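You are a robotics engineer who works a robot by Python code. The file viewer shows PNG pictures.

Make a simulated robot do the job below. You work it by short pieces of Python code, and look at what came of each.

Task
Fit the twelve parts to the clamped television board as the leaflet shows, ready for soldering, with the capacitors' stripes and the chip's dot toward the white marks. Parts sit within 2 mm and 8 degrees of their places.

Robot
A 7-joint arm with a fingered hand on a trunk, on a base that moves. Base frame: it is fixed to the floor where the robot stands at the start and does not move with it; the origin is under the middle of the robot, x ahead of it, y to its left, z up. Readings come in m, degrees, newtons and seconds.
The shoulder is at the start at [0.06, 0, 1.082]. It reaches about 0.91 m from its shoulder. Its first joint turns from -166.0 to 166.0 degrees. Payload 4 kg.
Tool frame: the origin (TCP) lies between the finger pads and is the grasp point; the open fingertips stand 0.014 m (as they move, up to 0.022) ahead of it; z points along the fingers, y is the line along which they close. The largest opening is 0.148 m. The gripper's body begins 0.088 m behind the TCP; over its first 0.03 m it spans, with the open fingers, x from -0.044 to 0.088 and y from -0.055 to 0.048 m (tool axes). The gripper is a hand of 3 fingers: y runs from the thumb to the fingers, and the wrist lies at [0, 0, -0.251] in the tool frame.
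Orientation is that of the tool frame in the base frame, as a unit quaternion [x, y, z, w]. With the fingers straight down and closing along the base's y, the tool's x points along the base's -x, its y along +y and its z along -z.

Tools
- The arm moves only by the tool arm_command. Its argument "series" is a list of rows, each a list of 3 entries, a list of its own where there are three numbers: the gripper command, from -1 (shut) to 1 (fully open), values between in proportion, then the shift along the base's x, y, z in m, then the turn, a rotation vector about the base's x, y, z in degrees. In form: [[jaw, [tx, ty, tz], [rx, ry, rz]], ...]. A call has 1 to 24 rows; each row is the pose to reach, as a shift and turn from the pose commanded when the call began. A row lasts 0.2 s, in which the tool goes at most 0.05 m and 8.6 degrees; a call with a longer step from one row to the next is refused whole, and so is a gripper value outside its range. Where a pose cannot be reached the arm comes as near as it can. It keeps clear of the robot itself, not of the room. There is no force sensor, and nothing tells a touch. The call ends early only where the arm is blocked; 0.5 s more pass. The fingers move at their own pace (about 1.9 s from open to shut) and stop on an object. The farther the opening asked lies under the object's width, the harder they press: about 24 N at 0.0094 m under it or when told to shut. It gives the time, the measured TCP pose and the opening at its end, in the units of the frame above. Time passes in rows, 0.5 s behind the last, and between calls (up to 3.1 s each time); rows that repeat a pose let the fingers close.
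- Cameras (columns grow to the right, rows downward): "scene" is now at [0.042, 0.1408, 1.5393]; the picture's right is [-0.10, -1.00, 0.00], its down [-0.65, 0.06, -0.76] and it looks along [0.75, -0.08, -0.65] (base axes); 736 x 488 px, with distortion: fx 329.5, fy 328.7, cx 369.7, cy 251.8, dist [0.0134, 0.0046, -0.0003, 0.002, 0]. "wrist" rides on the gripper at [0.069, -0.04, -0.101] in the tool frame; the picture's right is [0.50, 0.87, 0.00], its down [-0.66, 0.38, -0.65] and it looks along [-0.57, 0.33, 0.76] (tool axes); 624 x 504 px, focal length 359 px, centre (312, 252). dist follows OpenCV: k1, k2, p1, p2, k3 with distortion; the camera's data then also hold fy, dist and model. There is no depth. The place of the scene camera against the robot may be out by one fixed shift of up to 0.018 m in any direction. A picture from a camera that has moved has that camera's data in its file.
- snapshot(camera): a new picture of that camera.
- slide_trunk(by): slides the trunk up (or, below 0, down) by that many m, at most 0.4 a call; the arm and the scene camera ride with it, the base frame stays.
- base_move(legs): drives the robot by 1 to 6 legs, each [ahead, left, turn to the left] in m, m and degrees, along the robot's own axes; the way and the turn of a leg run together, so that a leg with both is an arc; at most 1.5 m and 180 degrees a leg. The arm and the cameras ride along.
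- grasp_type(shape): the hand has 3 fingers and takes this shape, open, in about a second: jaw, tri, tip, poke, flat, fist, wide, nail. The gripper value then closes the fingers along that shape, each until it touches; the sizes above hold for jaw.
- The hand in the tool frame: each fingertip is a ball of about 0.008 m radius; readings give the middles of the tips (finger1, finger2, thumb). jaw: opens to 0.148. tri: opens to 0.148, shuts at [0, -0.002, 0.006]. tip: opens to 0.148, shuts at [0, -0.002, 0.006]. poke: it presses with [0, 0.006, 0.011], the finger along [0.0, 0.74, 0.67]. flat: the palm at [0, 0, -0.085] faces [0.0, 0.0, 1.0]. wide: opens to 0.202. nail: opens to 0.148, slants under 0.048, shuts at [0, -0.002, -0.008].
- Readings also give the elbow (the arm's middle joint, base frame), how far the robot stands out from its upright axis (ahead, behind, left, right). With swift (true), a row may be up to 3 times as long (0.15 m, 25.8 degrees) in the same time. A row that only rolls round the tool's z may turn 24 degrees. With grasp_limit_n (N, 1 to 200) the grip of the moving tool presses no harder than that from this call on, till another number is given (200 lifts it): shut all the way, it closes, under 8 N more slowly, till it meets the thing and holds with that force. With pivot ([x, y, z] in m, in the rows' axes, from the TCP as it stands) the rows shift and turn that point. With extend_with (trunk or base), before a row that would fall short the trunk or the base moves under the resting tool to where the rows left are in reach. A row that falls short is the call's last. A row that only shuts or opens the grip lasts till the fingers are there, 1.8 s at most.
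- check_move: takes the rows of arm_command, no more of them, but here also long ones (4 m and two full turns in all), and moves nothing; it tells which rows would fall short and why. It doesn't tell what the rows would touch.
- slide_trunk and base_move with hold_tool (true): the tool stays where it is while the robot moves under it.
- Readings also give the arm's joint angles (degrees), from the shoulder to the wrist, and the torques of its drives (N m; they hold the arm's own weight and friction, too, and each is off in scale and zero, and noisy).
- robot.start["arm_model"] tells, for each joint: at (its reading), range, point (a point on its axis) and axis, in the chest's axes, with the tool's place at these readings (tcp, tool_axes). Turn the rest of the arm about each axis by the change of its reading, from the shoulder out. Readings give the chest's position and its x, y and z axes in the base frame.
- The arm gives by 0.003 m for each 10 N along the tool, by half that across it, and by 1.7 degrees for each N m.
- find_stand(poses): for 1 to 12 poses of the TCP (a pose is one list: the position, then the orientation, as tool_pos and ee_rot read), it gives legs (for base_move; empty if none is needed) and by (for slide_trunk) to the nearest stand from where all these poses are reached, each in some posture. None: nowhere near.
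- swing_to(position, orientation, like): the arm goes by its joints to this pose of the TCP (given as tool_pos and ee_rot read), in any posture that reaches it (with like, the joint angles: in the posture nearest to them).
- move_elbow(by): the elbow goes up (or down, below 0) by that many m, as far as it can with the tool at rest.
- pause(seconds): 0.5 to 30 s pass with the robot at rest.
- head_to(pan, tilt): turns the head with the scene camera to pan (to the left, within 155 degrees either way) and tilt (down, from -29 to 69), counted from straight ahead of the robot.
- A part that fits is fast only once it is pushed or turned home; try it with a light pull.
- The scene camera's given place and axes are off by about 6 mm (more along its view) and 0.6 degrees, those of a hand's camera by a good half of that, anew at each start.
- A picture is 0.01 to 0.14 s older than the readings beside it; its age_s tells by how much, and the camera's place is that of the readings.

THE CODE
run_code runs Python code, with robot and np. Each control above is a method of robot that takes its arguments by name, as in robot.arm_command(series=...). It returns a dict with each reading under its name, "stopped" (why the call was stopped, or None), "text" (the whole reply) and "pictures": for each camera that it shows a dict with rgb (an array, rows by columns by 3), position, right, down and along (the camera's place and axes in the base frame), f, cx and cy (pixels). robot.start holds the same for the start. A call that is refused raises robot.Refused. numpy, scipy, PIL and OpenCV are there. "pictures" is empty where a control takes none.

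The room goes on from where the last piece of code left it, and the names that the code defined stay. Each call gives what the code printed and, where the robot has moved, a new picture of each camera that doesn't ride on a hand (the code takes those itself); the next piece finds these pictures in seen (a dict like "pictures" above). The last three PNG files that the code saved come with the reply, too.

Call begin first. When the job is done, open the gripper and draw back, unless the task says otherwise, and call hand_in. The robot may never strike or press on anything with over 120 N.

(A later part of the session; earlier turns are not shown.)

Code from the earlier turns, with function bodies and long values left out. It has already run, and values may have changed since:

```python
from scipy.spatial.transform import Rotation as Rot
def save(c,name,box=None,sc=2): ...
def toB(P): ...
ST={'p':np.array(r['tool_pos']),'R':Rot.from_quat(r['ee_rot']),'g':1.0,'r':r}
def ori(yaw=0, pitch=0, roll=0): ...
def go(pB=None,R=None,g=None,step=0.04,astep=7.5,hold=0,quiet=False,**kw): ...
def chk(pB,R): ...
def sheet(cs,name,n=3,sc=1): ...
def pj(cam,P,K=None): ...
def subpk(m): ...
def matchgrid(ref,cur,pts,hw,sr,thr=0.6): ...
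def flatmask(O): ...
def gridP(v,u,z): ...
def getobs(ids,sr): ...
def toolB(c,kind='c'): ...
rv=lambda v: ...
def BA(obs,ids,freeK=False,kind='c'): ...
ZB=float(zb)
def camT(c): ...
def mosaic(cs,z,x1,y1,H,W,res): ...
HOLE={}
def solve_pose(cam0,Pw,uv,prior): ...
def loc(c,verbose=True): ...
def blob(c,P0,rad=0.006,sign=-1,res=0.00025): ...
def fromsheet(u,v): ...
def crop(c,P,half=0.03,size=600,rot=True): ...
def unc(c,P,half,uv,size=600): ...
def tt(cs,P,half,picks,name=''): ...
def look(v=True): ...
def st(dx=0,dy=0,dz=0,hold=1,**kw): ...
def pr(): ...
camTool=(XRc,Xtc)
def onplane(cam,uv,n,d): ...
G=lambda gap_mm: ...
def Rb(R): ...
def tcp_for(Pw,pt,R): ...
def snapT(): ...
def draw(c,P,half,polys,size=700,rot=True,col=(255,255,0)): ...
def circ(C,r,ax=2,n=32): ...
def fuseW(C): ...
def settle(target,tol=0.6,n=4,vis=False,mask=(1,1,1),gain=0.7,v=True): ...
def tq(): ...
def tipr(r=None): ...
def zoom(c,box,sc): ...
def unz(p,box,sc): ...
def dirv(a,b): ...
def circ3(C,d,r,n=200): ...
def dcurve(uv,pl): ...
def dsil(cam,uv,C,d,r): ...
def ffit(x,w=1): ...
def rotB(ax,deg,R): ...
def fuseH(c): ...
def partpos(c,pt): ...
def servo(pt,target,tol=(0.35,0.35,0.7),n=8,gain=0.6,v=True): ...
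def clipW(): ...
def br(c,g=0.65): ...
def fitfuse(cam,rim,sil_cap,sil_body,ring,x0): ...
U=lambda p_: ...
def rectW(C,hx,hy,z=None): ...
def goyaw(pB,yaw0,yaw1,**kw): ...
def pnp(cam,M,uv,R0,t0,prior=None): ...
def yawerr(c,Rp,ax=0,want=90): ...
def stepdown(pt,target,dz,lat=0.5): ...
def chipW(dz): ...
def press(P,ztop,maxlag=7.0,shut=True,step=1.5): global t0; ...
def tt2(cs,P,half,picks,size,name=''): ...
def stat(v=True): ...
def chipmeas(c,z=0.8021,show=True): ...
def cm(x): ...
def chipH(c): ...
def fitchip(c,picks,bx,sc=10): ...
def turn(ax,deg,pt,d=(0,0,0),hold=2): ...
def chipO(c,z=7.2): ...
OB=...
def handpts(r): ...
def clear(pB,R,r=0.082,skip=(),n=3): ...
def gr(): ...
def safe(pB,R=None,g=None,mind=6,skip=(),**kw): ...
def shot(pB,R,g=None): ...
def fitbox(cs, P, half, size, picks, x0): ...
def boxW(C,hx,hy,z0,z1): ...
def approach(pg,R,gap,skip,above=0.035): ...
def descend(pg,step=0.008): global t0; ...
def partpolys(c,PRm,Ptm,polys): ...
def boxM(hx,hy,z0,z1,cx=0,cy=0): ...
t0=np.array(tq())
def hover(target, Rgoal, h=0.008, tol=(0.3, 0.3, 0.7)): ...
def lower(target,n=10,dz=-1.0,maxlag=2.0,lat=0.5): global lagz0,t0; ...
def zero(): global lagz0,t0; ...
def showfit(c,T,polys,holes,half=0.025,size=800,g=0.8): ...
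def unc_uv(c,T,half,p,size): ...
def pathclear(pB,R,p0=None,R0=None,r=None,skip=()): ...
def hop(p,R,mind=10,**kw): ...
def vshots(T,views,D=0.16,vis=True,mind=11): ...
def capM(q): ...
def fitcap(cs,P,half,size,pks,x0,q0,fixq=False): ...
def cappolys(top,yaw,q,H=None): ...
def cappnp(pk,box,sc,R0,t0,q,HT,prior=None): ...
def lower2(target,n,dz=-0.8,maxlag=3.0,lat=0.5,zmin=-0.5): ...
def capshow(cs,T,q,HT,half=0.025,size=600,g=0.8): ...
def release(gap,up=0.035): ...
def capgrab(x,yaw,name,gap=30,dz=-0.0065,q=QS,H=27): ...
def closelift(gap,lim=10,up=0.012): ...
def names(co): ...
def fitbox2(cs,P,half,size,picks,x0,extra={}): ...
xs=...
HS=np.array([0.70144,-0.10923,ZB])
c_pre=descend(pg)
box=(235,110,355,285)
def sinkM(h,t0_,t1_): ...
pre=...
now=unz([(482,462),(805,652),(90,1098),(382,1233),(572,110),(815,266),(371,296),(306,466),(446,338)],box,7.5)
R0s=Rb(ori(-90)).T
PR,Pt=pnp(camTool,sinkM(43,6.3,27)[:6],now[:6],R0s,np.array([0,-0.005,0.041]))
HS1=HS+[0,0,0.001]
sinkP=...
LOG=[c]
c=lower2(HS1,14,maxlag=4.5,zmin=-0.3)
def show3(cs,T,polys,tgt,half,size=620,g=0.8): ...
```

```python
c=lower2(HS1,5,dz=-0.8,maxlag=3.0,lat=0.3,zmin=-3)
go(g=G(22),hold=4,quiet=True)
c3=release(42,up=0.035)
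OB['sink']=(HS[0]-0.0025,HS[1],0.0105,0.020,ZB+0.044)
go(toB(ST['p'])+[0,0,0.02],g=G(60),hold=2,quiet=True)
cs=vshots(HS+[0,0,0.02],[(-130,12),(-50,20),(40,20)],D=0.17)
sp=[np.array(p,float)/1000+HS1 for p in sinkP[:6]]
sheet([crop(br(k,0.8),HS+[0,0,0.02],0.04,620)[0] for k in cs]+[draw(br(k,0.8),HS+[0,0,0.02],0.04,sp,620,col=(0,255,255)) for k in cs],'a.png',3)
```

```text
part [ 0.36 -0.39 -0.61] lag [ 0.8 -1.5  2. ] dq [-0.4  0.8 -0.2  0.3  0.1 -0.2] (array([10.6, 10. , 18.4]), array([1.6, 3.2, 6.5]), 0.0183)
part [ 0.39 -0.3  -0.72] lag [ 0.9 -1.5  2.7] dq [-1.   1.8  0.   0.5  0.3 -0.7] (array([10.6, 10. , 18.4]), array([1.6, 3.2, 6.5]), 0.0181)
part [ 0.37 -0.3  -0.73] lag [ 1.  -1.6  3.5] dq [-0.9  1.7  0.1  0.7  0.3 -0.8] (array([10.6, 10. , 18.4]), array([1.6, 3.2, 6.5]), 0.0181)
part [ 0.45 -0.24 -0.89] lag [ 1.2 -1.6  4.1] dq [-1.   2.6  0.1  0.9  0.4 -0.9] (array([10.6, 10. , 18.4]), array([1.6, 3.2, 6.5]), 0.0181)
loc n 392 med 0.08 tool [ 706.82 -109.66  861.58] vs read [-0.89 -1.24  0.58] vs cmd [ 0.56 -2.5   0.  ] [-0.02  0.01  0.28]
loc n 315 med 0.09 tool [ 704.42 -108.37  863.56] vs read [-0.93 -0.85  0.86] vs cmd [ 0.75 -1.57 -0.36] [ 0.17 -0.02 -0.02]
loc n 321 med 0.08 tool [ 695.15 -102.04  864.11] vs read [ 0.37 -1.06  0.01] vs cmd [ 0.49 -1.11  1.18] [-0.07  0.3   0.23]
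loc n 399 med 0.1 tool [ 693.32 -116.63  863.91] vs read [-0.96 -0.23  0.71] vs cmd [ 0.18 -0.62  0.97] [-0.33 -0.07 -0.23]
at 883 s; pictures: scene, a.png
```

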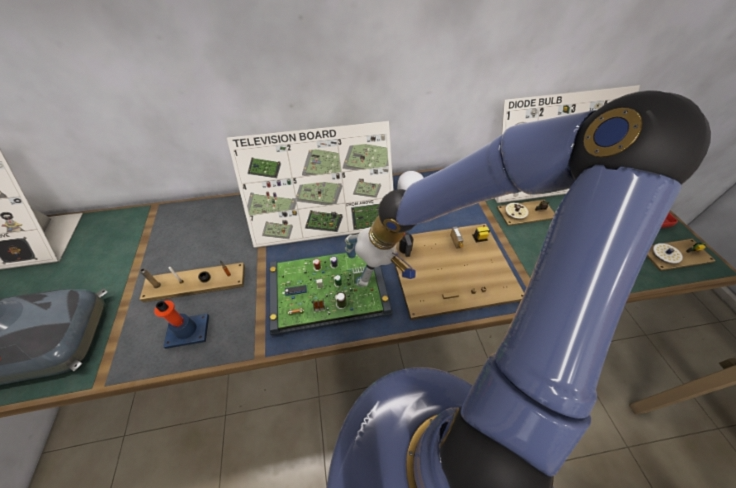

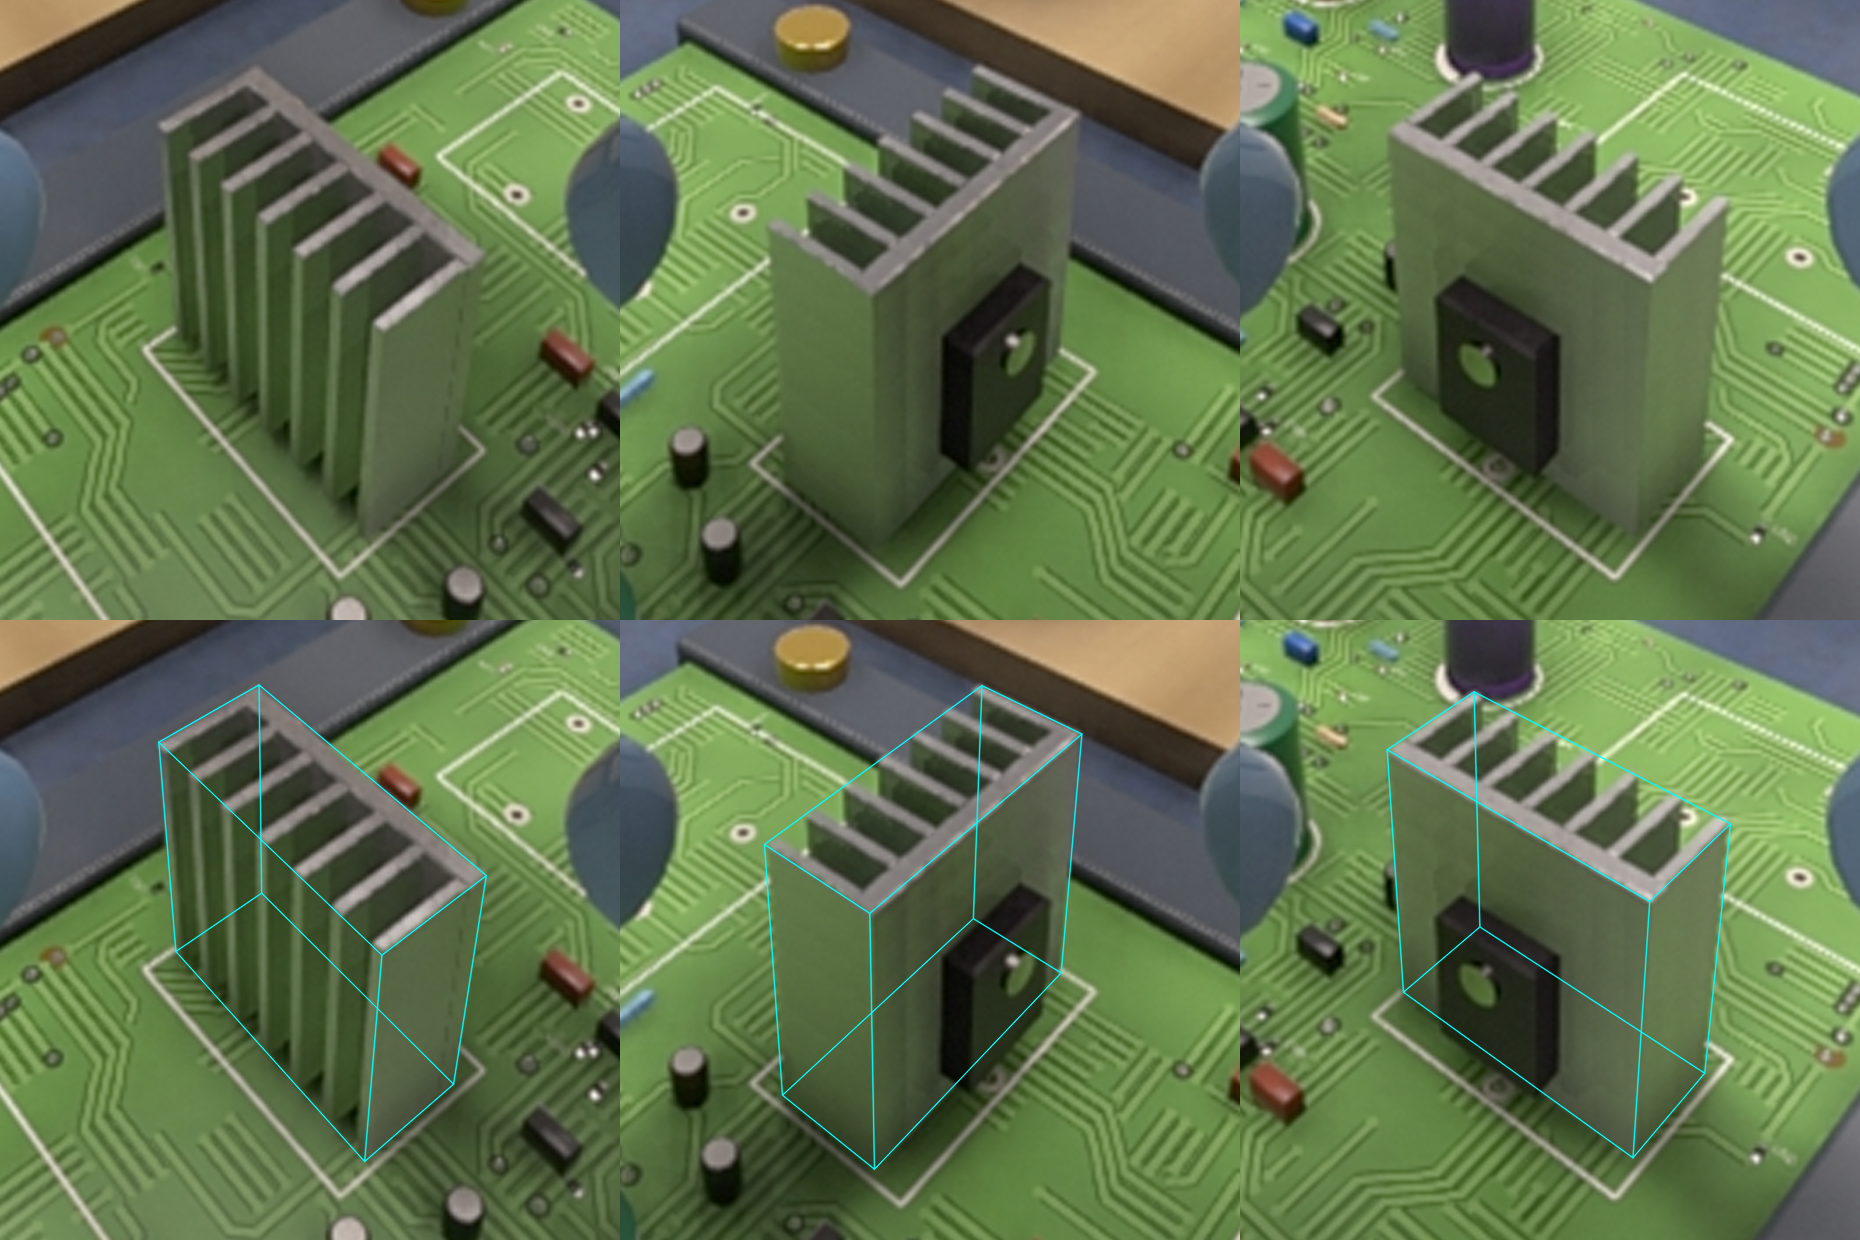

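```python
hop(HS+[0,0,0.085],ori(-30));hop(HS+[0,0,0.085],ori(-90))
c4=press(HS+[0.001,0,0],ZB+0.044,maxlag=6,step=1.5)
go(toB(ST['p'])+[0,0,0.04],g=G(60),step=0.02,quiet=True)
safe(np.array([0.74,-0.3,0.91]),ori(-90),G(60),quiet=True)
TU=np.array([0.787,-0.398,0.793])
cs=vshots(TU,[(-125,12),(-50,20),(45,20)],D=0.165,vis=False)
sheet([crop(br(c,0.7),TU,0.045,660)[0] for c in cs],'b.png',3)
```

```text
servo 2 err [0.37 0.72 0.32] ok True tq [0.85, -10.6, 3.46, -4.7, 0.03, 0.15, -0.02] gap 0.0001
tipz 836.03 xy [-0.4  0.8] lag 0.8 dq2 -0.4 True
tipz 834.97 xy [-0.4  0.2] lag 1.3 dq2 0.5 True
tipz 834.64 xy [0.1 0.2] lag 2.5 dq2 1.9 True
tipz 834.51 xy [-0.   0.4] lag 3.8 dq2 2.6 True
tipz 834.33 xy [0.1 0.5] lag 5.1 dq2 4.2 True
tipz 834.22 xy [0.2 0.6] lag 6.5 dq2 5.3 True
at 908 s; pictures: scene, b.png
```

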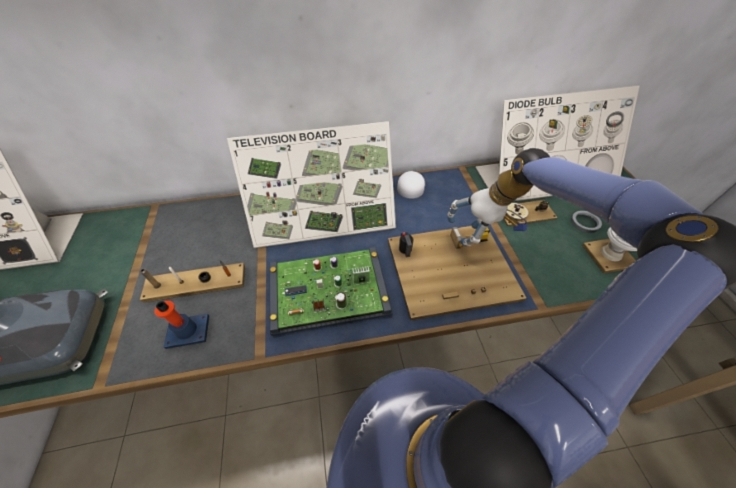

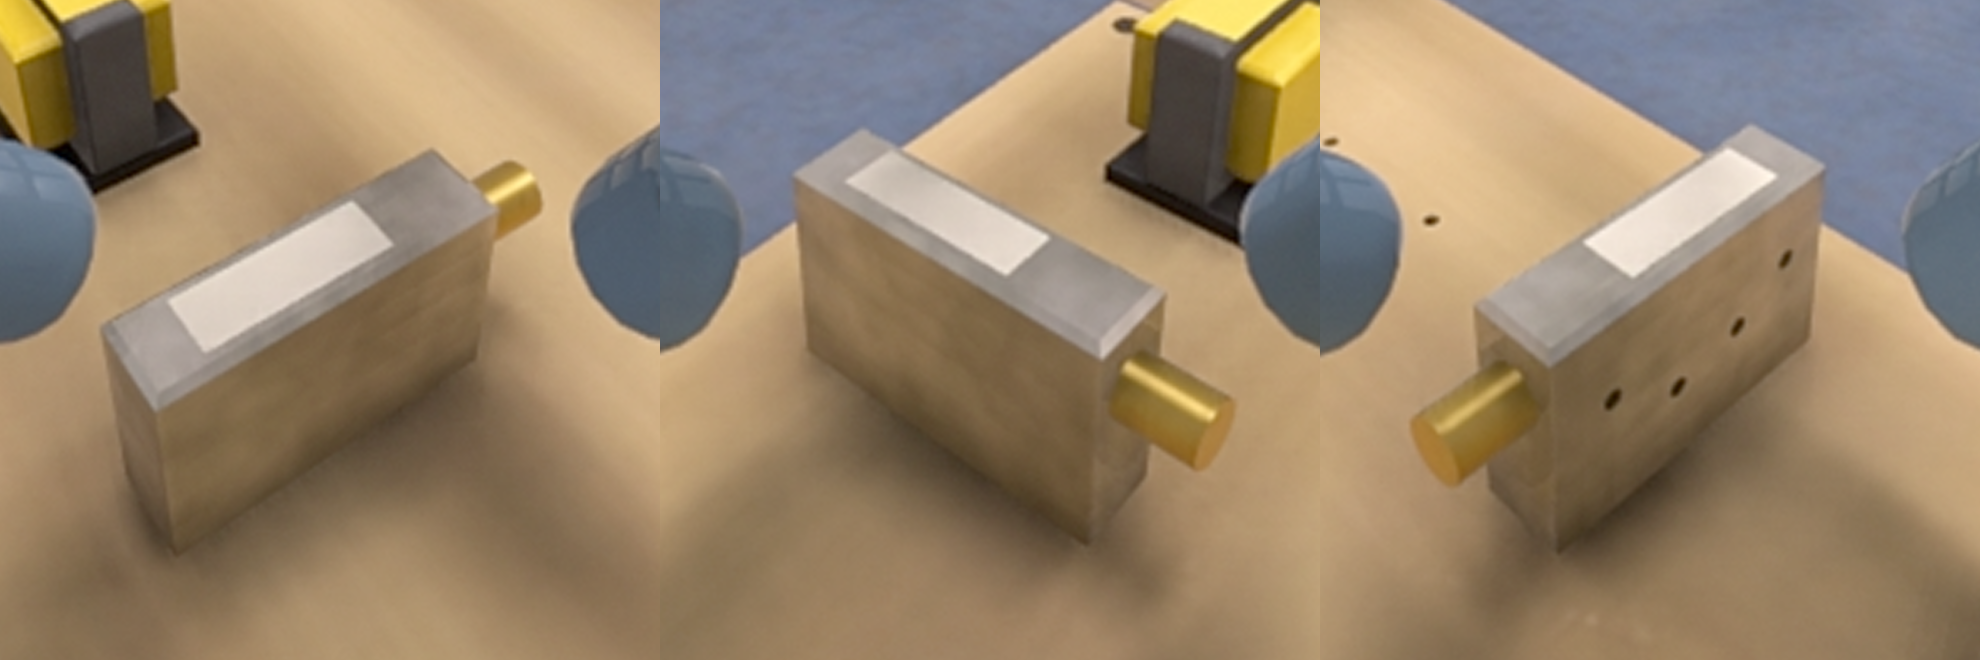

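```python
pk=[[(1,1,1,160,411),(1,1,0,176,554),(1,-1,1,101,331),(1,-1,0,127,474),(-1,1,1,498,212),(-1,1,0,476,357)],
[(-1,1,1,441,360),(-1,1,0,428,545),(1,1,1,135,177),(1,1,0,148,347),(-1,-1,1,507,294),(-1,-1,0,486,474)],
[(-1,-1,1,231,367),(-1,-1,0,240,552),(-1,1,1,154,305),(-1,1,0,170,488),(1,-1,1,505,168),(1,-1,0,489,341)]]
xt,ET=fitbox2(cs,TU,0.045,660,pk,[790,-398,28,7,775,810],{'pp':[(204,352),(186,183),(410,148)],'pm':[(167,301),(231,151),(456,177)],'mm':[(352,200),(390,238),(314,278)],'mp':[(393,244),(347,275),(264,243)],'con':[None,(555,434),(115,456)]})
pl=boxW([xt[0]/1000,xt[1]/1000,0],xt[2]/1000,xt[3]/1000,xt[4]/1000,xt[5]/1000)
sheet([draw(br(c,0.7),TU,0.045,pl,660,col=(255,0,0)) for c in cs],'b.png',3)
print(HOLE['tuner']*1000)
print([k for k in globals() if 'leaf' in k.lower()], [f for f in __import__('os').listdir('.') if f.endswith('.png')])
```

```text
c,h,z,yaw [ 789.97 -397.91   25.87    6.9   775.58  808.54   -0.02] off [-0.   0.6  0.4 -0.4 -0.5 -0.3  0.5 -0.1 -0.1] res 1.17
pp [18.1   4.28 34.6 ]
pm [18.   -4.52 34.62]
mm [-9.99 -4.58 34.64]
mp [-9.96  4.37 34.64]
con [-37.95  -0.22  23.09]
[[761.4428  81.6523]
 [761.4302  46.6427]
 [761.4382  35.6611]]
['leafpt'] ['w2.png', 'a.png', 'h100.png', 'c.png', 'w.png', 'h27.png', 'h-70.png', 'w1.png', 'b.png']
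at 908 s; pictures: b.png
```

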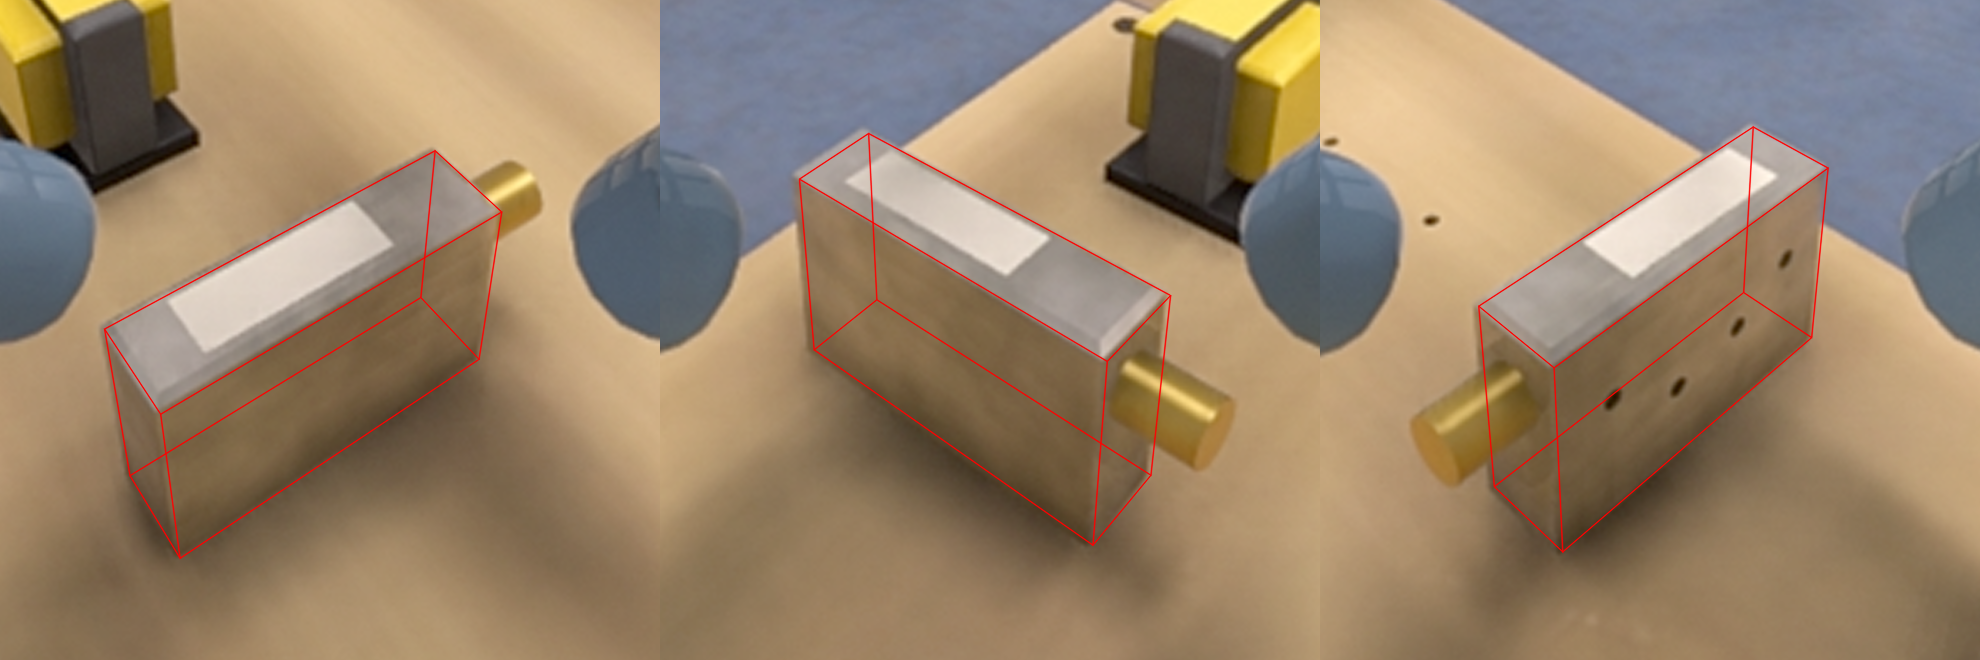

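```python
HTU=np.array([0.76144,0.05866,ZB])
R=ori(0)
pg=tcp_for([xt[0]/1000,xt[1]/1000,0.7742],[0,-0.0047,0.029],R);print(pg)
print(clear(pg,R,0.031,('tunT',)),clear(tcp_for(HTU,[0,-0.0047,0.027],ori(-90)),ori(-90),0.031))
print(chk(pg,R)[:100])
hop(pg+[0,0,0.065],R)
c=approach(pg,R,46,skip=('tunT',))
a0=draw(br(c,0.7),TU+[0,0,0.005],0.05,pl,800,col=(255,0,0))
c_pre=descend(pg);print(c_pre['tool'][1]*1000,tipr())
sheet([a0,draw(br(c_pre,0.7),TU+[0,0,0.005],0.05,pl,800,col=(255,0,0))],'a.png',2)
```

```text
[ 0.79   -0.3932  0.8032]
[(7.7, 'trT'), (13.2, 'tray'), (24.7, 'table')] [(11.5, 'board'), (13.3, 'clampL'), (15.5, 'red')]
every row is in reach
fingertips at the last pose, as now bent (base frame): [[0.845, 0.019, 0.797],
clear [(7.7, 'trT'), (13.2, 'tray'), (24.7, 'table')]
settle 1 [-0.69 -0.35  0.1 ] cmd-target [ 0.49  0.82 -1.05]
settle 3 [ 1.33 -0.16 -0.3 ] cmd-target [ 0.95  0.82 -0.7 ]
dq [-0.   0.3  0.  -0.3  0.1  0.1 -0.1]
[ 791.3002 -393.3704  802.9   ] (array([31.2, 30.7, 29.8]), array([5.6, 6.4, 6.4]), 0.0459)
at 915 s; pictures: scene, a.png
```

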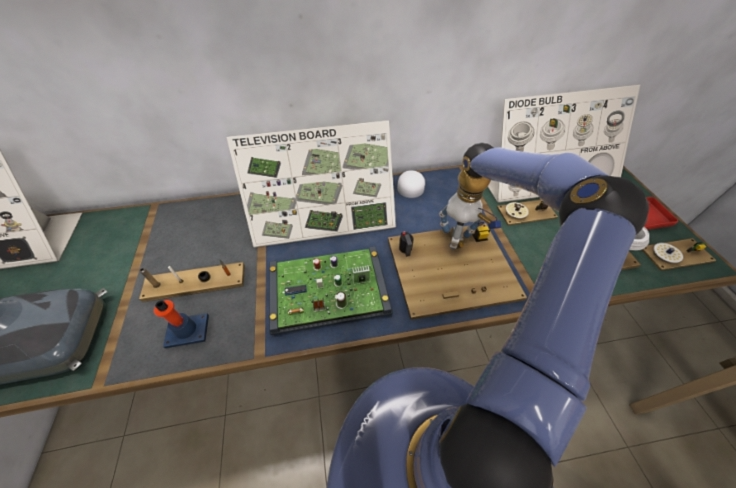

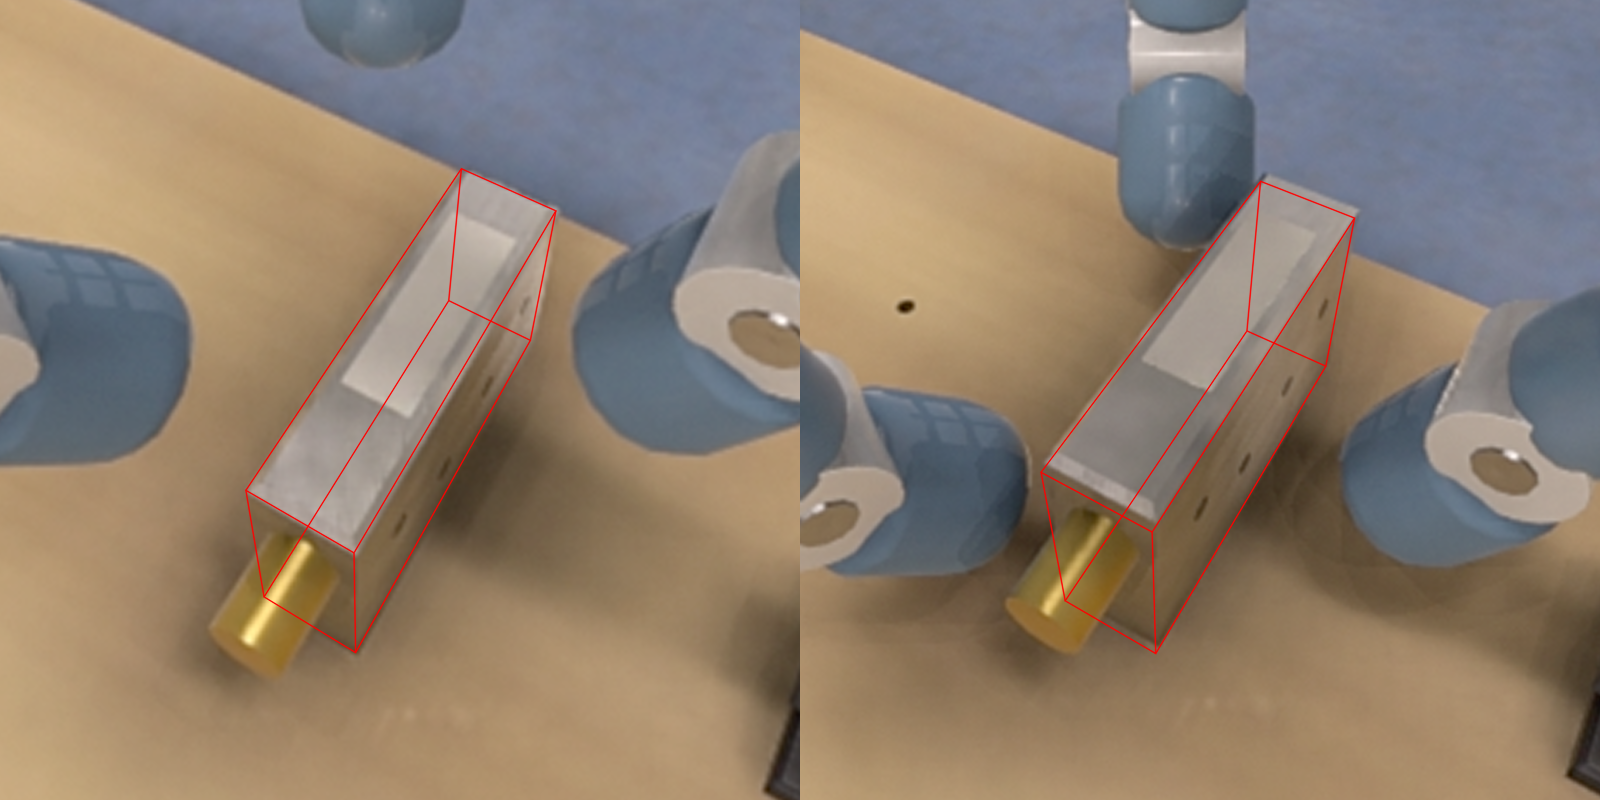

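```python
go(g=G(14),hold=12,quiet=True,grasp_limit_n=8)
c1=snapT();print(np.array(ST['r']['fingertips'])*1000,(np.array(tq())-t0).round(1),ST['r']['finger_gap'])
go(toB(ST['p'])+[0,0,0.004],step=0.002,hold=2,quiet=True)
c2=snapT();print(np.array(ST['r']['fingertips'])*1000,(np.array(tq())-t0).round(1))
go(toB(ST['p'])+[0,0,0.007],step=0.002,hold=2,quiet=True)
c3=snapT();print(np.array(ST['r']['fingertips'])*1000,(np.array(tq())-t0).round(1))
box=(225,100,385,310)
sheet([zoom(br(k,0.7),box,4) for k in (c1,c2,c3)],'a.png',3)
```

```text
[[  8.9   7.1   3.5]
 [ -8.2   6.4   3.3]
 [ -0.1 -17.7   5.8]] [-0.2 -0.   0.2 -0.   0.2  0.1 -0. ] 0.0205
[[  8.9   7.1   3.5]
 [ -8.2   6.4   3.3]
 [ -0.1 -17.7   5.8]] [-0.2  0.4  0.2 -0.2  0.2  0.2 -0.1]
[[  8.9   7.1   3.5]
 [ -8.2   6.4   3.3]
 [ -0.1 -17.7   5.8]] [-0.1  0.2  0.1 -0.4  0.1  0.1 -0. ]
at 921 s; pictures: scene, a.png
```

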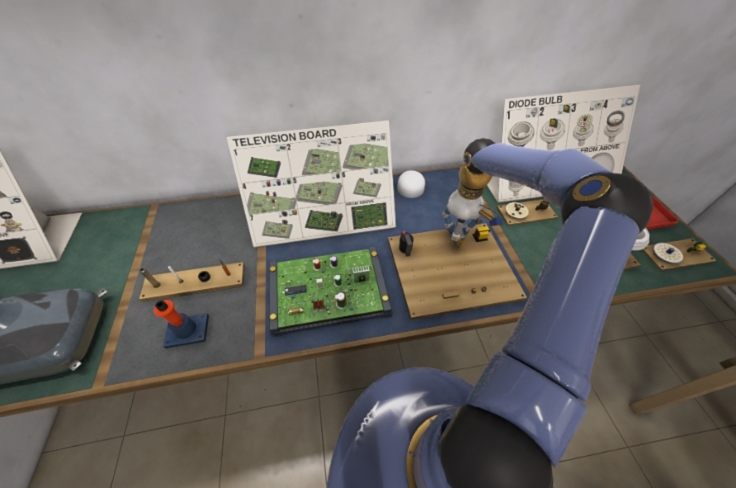

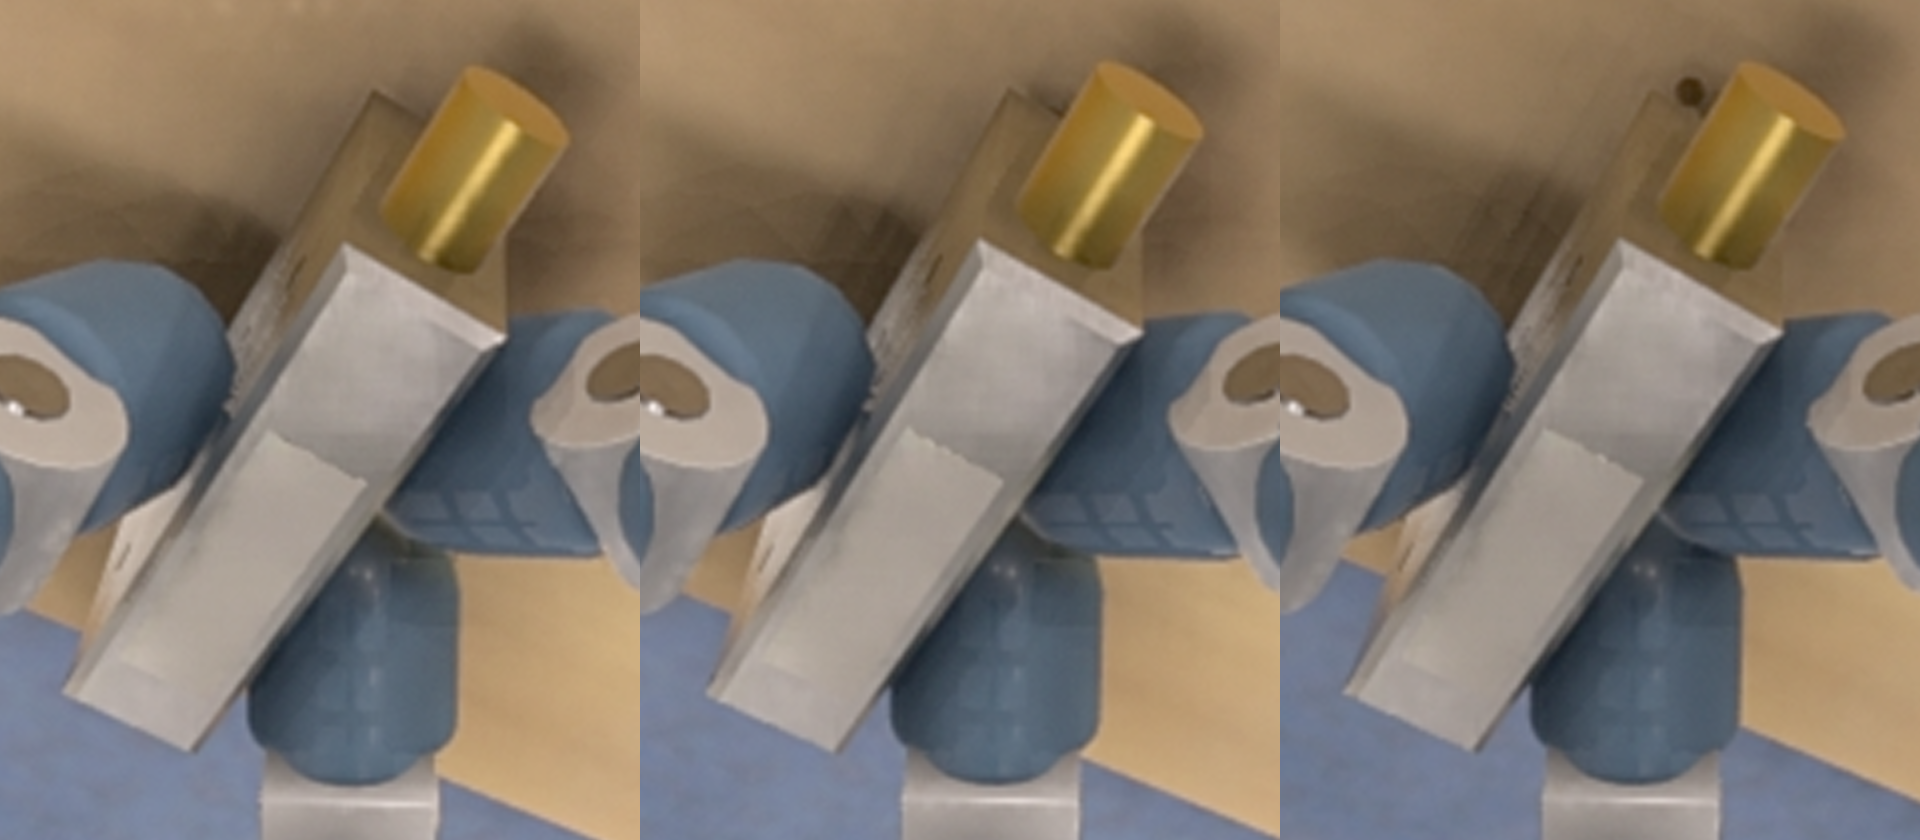

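```python
del OB['tunT']
go(toB(ST['p'])+[0,0,0.09],step=0.012,quiet=True)
safe(np.array([0.76,-0.36,0.91]),quiet=True,step=0.02,hold=1)
ch=snapT()
hs=[[[xt[0]/1000+d,xt[1]/1000,0.7742]] for d in (-0.023,0.012,0.023)]
save(draw(br(ch,0.8),np.array([0.79,-0.398,0.7742]),0.05,[circ(h[0],0.003) for h in hs],700),'b.png',sc=1)
safe(np.array([0.72,-0.2,0.915]),ori(-45),quiet=True,step=0.025)
safe(HTU+[0.0,0,0.115],ori(-90),quiet=True,step=0.025)
safe(HTU+[0.005,0,0.052],quiet=True,step=0.012,hold=2)
c=look();print(np.array(ST['r']['fingertips'])*1000)
box=(232,105,377,300)
sheet([zoom(br(c_pre,0.7),box,6.5),zoom(br(c,0.8),box,6.5)],'a.png',2)
```

```text
loc n 465 med 0.09 tool [766.14  57.73 842.76] vs read [ 0.77 -0.05 -0.24] vs cmd [-0.3  -0.93  0.4 ] [-0.05 -0.06  0.08]
[[  8.5   7.8   2.7]
 [ -6.6   8.2   3.1]
 [ -0.1 -17.7   5.8]]
at 931 s; pictures: scene, b.png, a.png
```

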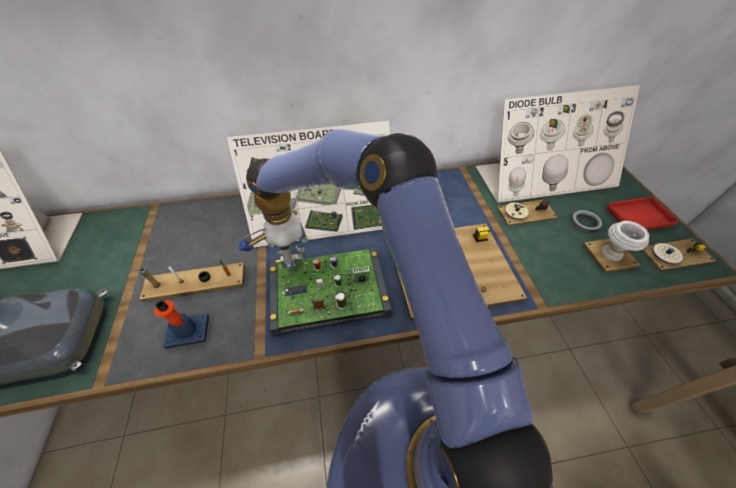

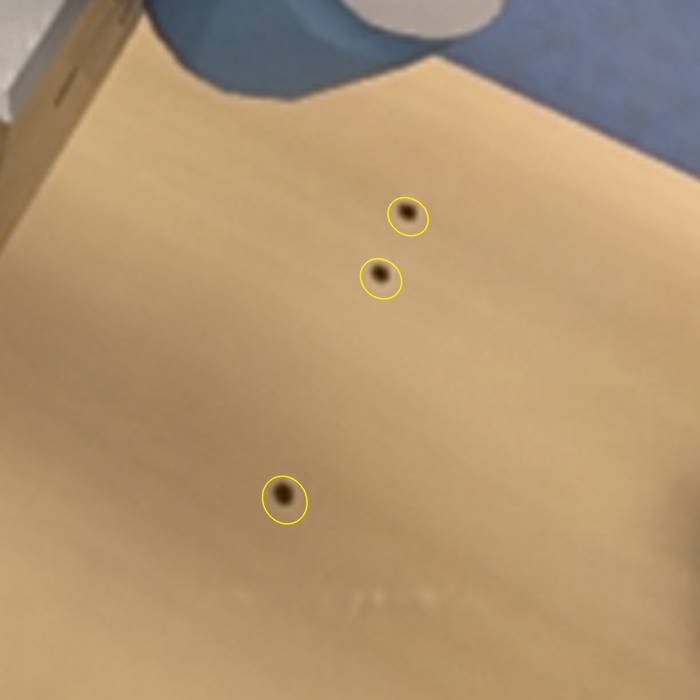

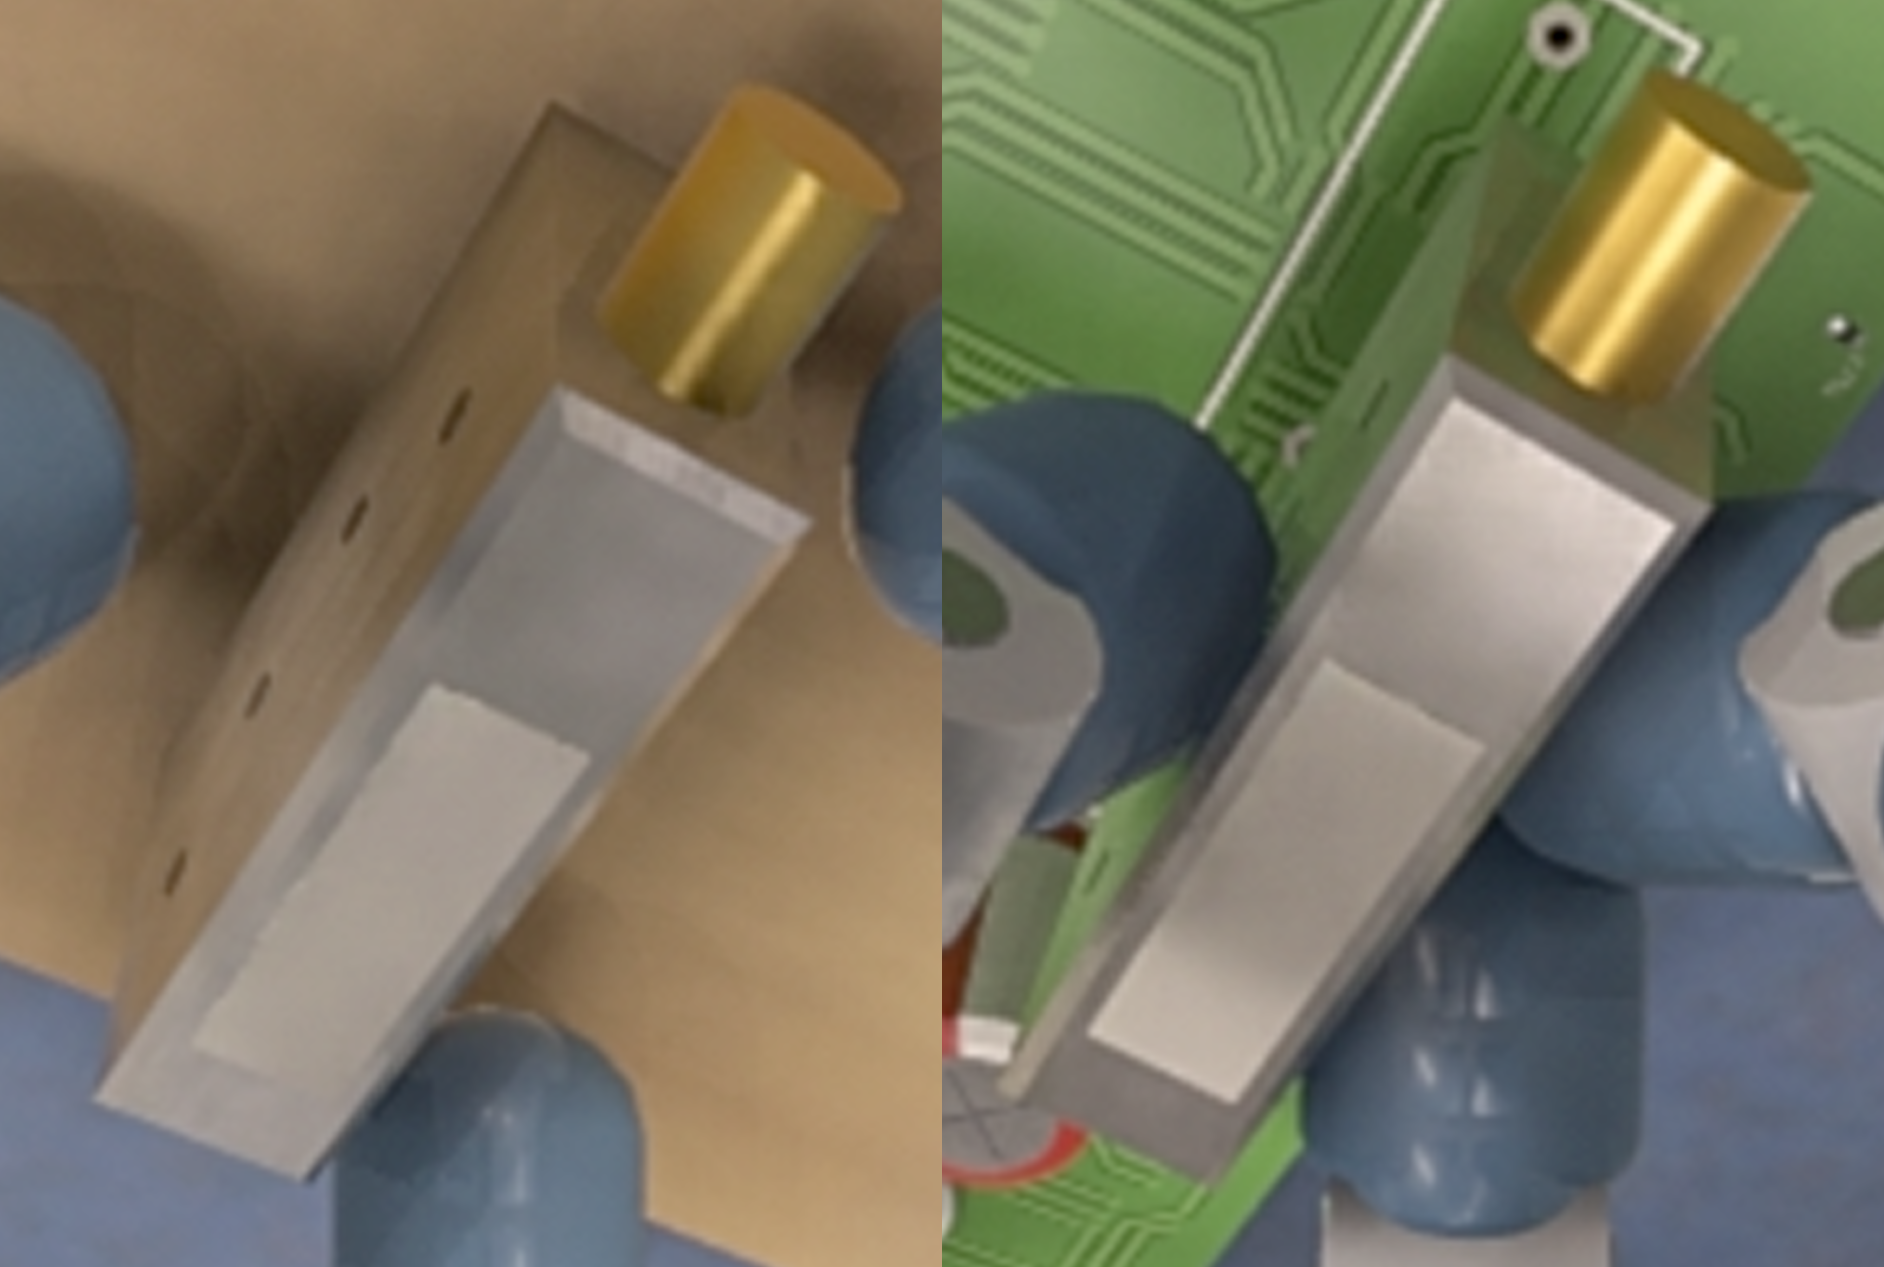

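```python
R0t=Rb(ori(0)).T
Mt=[(-26,-7,33),(-26,7,33),(26,-7,33),(-26,-7,0),(-10,-4.5,34.6),(-10,4.5,34.6),(18,-4.5,34.6),(-38,0,23)]
pre=unz([(559,385),(812,520),(95,1101),(553,101),(434,683),(592,757),(194,1046),(818,148)],box,6.5)
A=pnp(camTool,Mt,pre,R0t,np.array([0,-0.005,0.028]))
print('reading',c_pre['tool'][0].T@(np.r_[xt[:2],xt[4]]/1000-c_pre['tool'][1])*1000)
camP=(A[0].T@camTool[0],A[0].T@(camTool[1]-A[1]))
sh=[onplane(camP,unz(p,box,6.5),[0,1,0],-0.007)*1000 for p in [(455,416),(176,873)]];print(sh)
now=unz([(508,353),(768,503),(55,1090),(563,113),(385,657),(545,744),(146,1035),(787,132),(293,1107),(433,404),(155,874)],box,6.5)
Mt2=Mt+[(18,4.5,34.6)]+sh
PR,Pt=pnp(camTool,Mt2,now,R0t,np.array([0,-0.005,0.028]))
print((pj(camTool,np.array(Mt2)/1000@PR.T+Pt)-now).round(1))
```

```text
pos [ 0.3  -4.36 27.07] rot [0.1 0.2 0.1] res 0.41 sd [0.2 0.2 0.1] [0.15 0.13 0.19]
reading [ 1.4196 -4.6272 27.3035]
[array([-15.8863,  -7.    ,  19.5641]), array([18.4637, -7.    , 20.4559])]
pos [-0.   -3.49 25.85] rot [-6.  -0.8 -0.2] res 0.46 sd [0.2 0.2 0.1] [0.14 0.1  0.17]
[[-0.2 -0.4]
 [ 0.3  0.2]
 [ 0.1 -0.2]
 [-0.4  0.4]
 [-0.1  0.3]
 [ 0.   0.3]
 [ 0.   0. ]
 [ 0.2 -0.5]
 [-0.1 -0.2]
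 [ 0.1  0.3]
 [ 0.2 -0.3]]
at 931 s; pictures: none, as the robot has not moved
```

```python
RZm=Rot.from_euler('z',-90,degrees=True).as_matrix()
HT1=HTU+[0,0,0.0015]
c0=c
c=hover(HT1,RZm,h=0.008,tol=(.25,.25,.7));zero()
print(np.array(ST['r']['fingertips'])*1000)
tunP=boxM(26,7,0,33)+[np.array(rectW([4,0,34.6],14,4.5))]+[[[d,0,0],[d,0,-6.5]] for d in (-23,12,23)]
showfit(c,HTU+[0,0,0.02],tunP,HOLE['tuner'],half=0.045,size=900)
```

```text
rot fix [ 0.87  6.09 -0.25]
servo 7 err [ 0.35 -0.31  0.43] ok True tq [0.48, -14.9, 4.56, -5.22, 0.11, 0.21, 0.01] gap 0.0194
rot left [ 0.11 -0.11 -0.09]
lag0 0.92
[[  8.5   7.8   2.7]
 [ -6.6   8.2   3.1]
 [ -0.1 -17.7   5.8]]
at 936 s; pictures: scene, a.png
```

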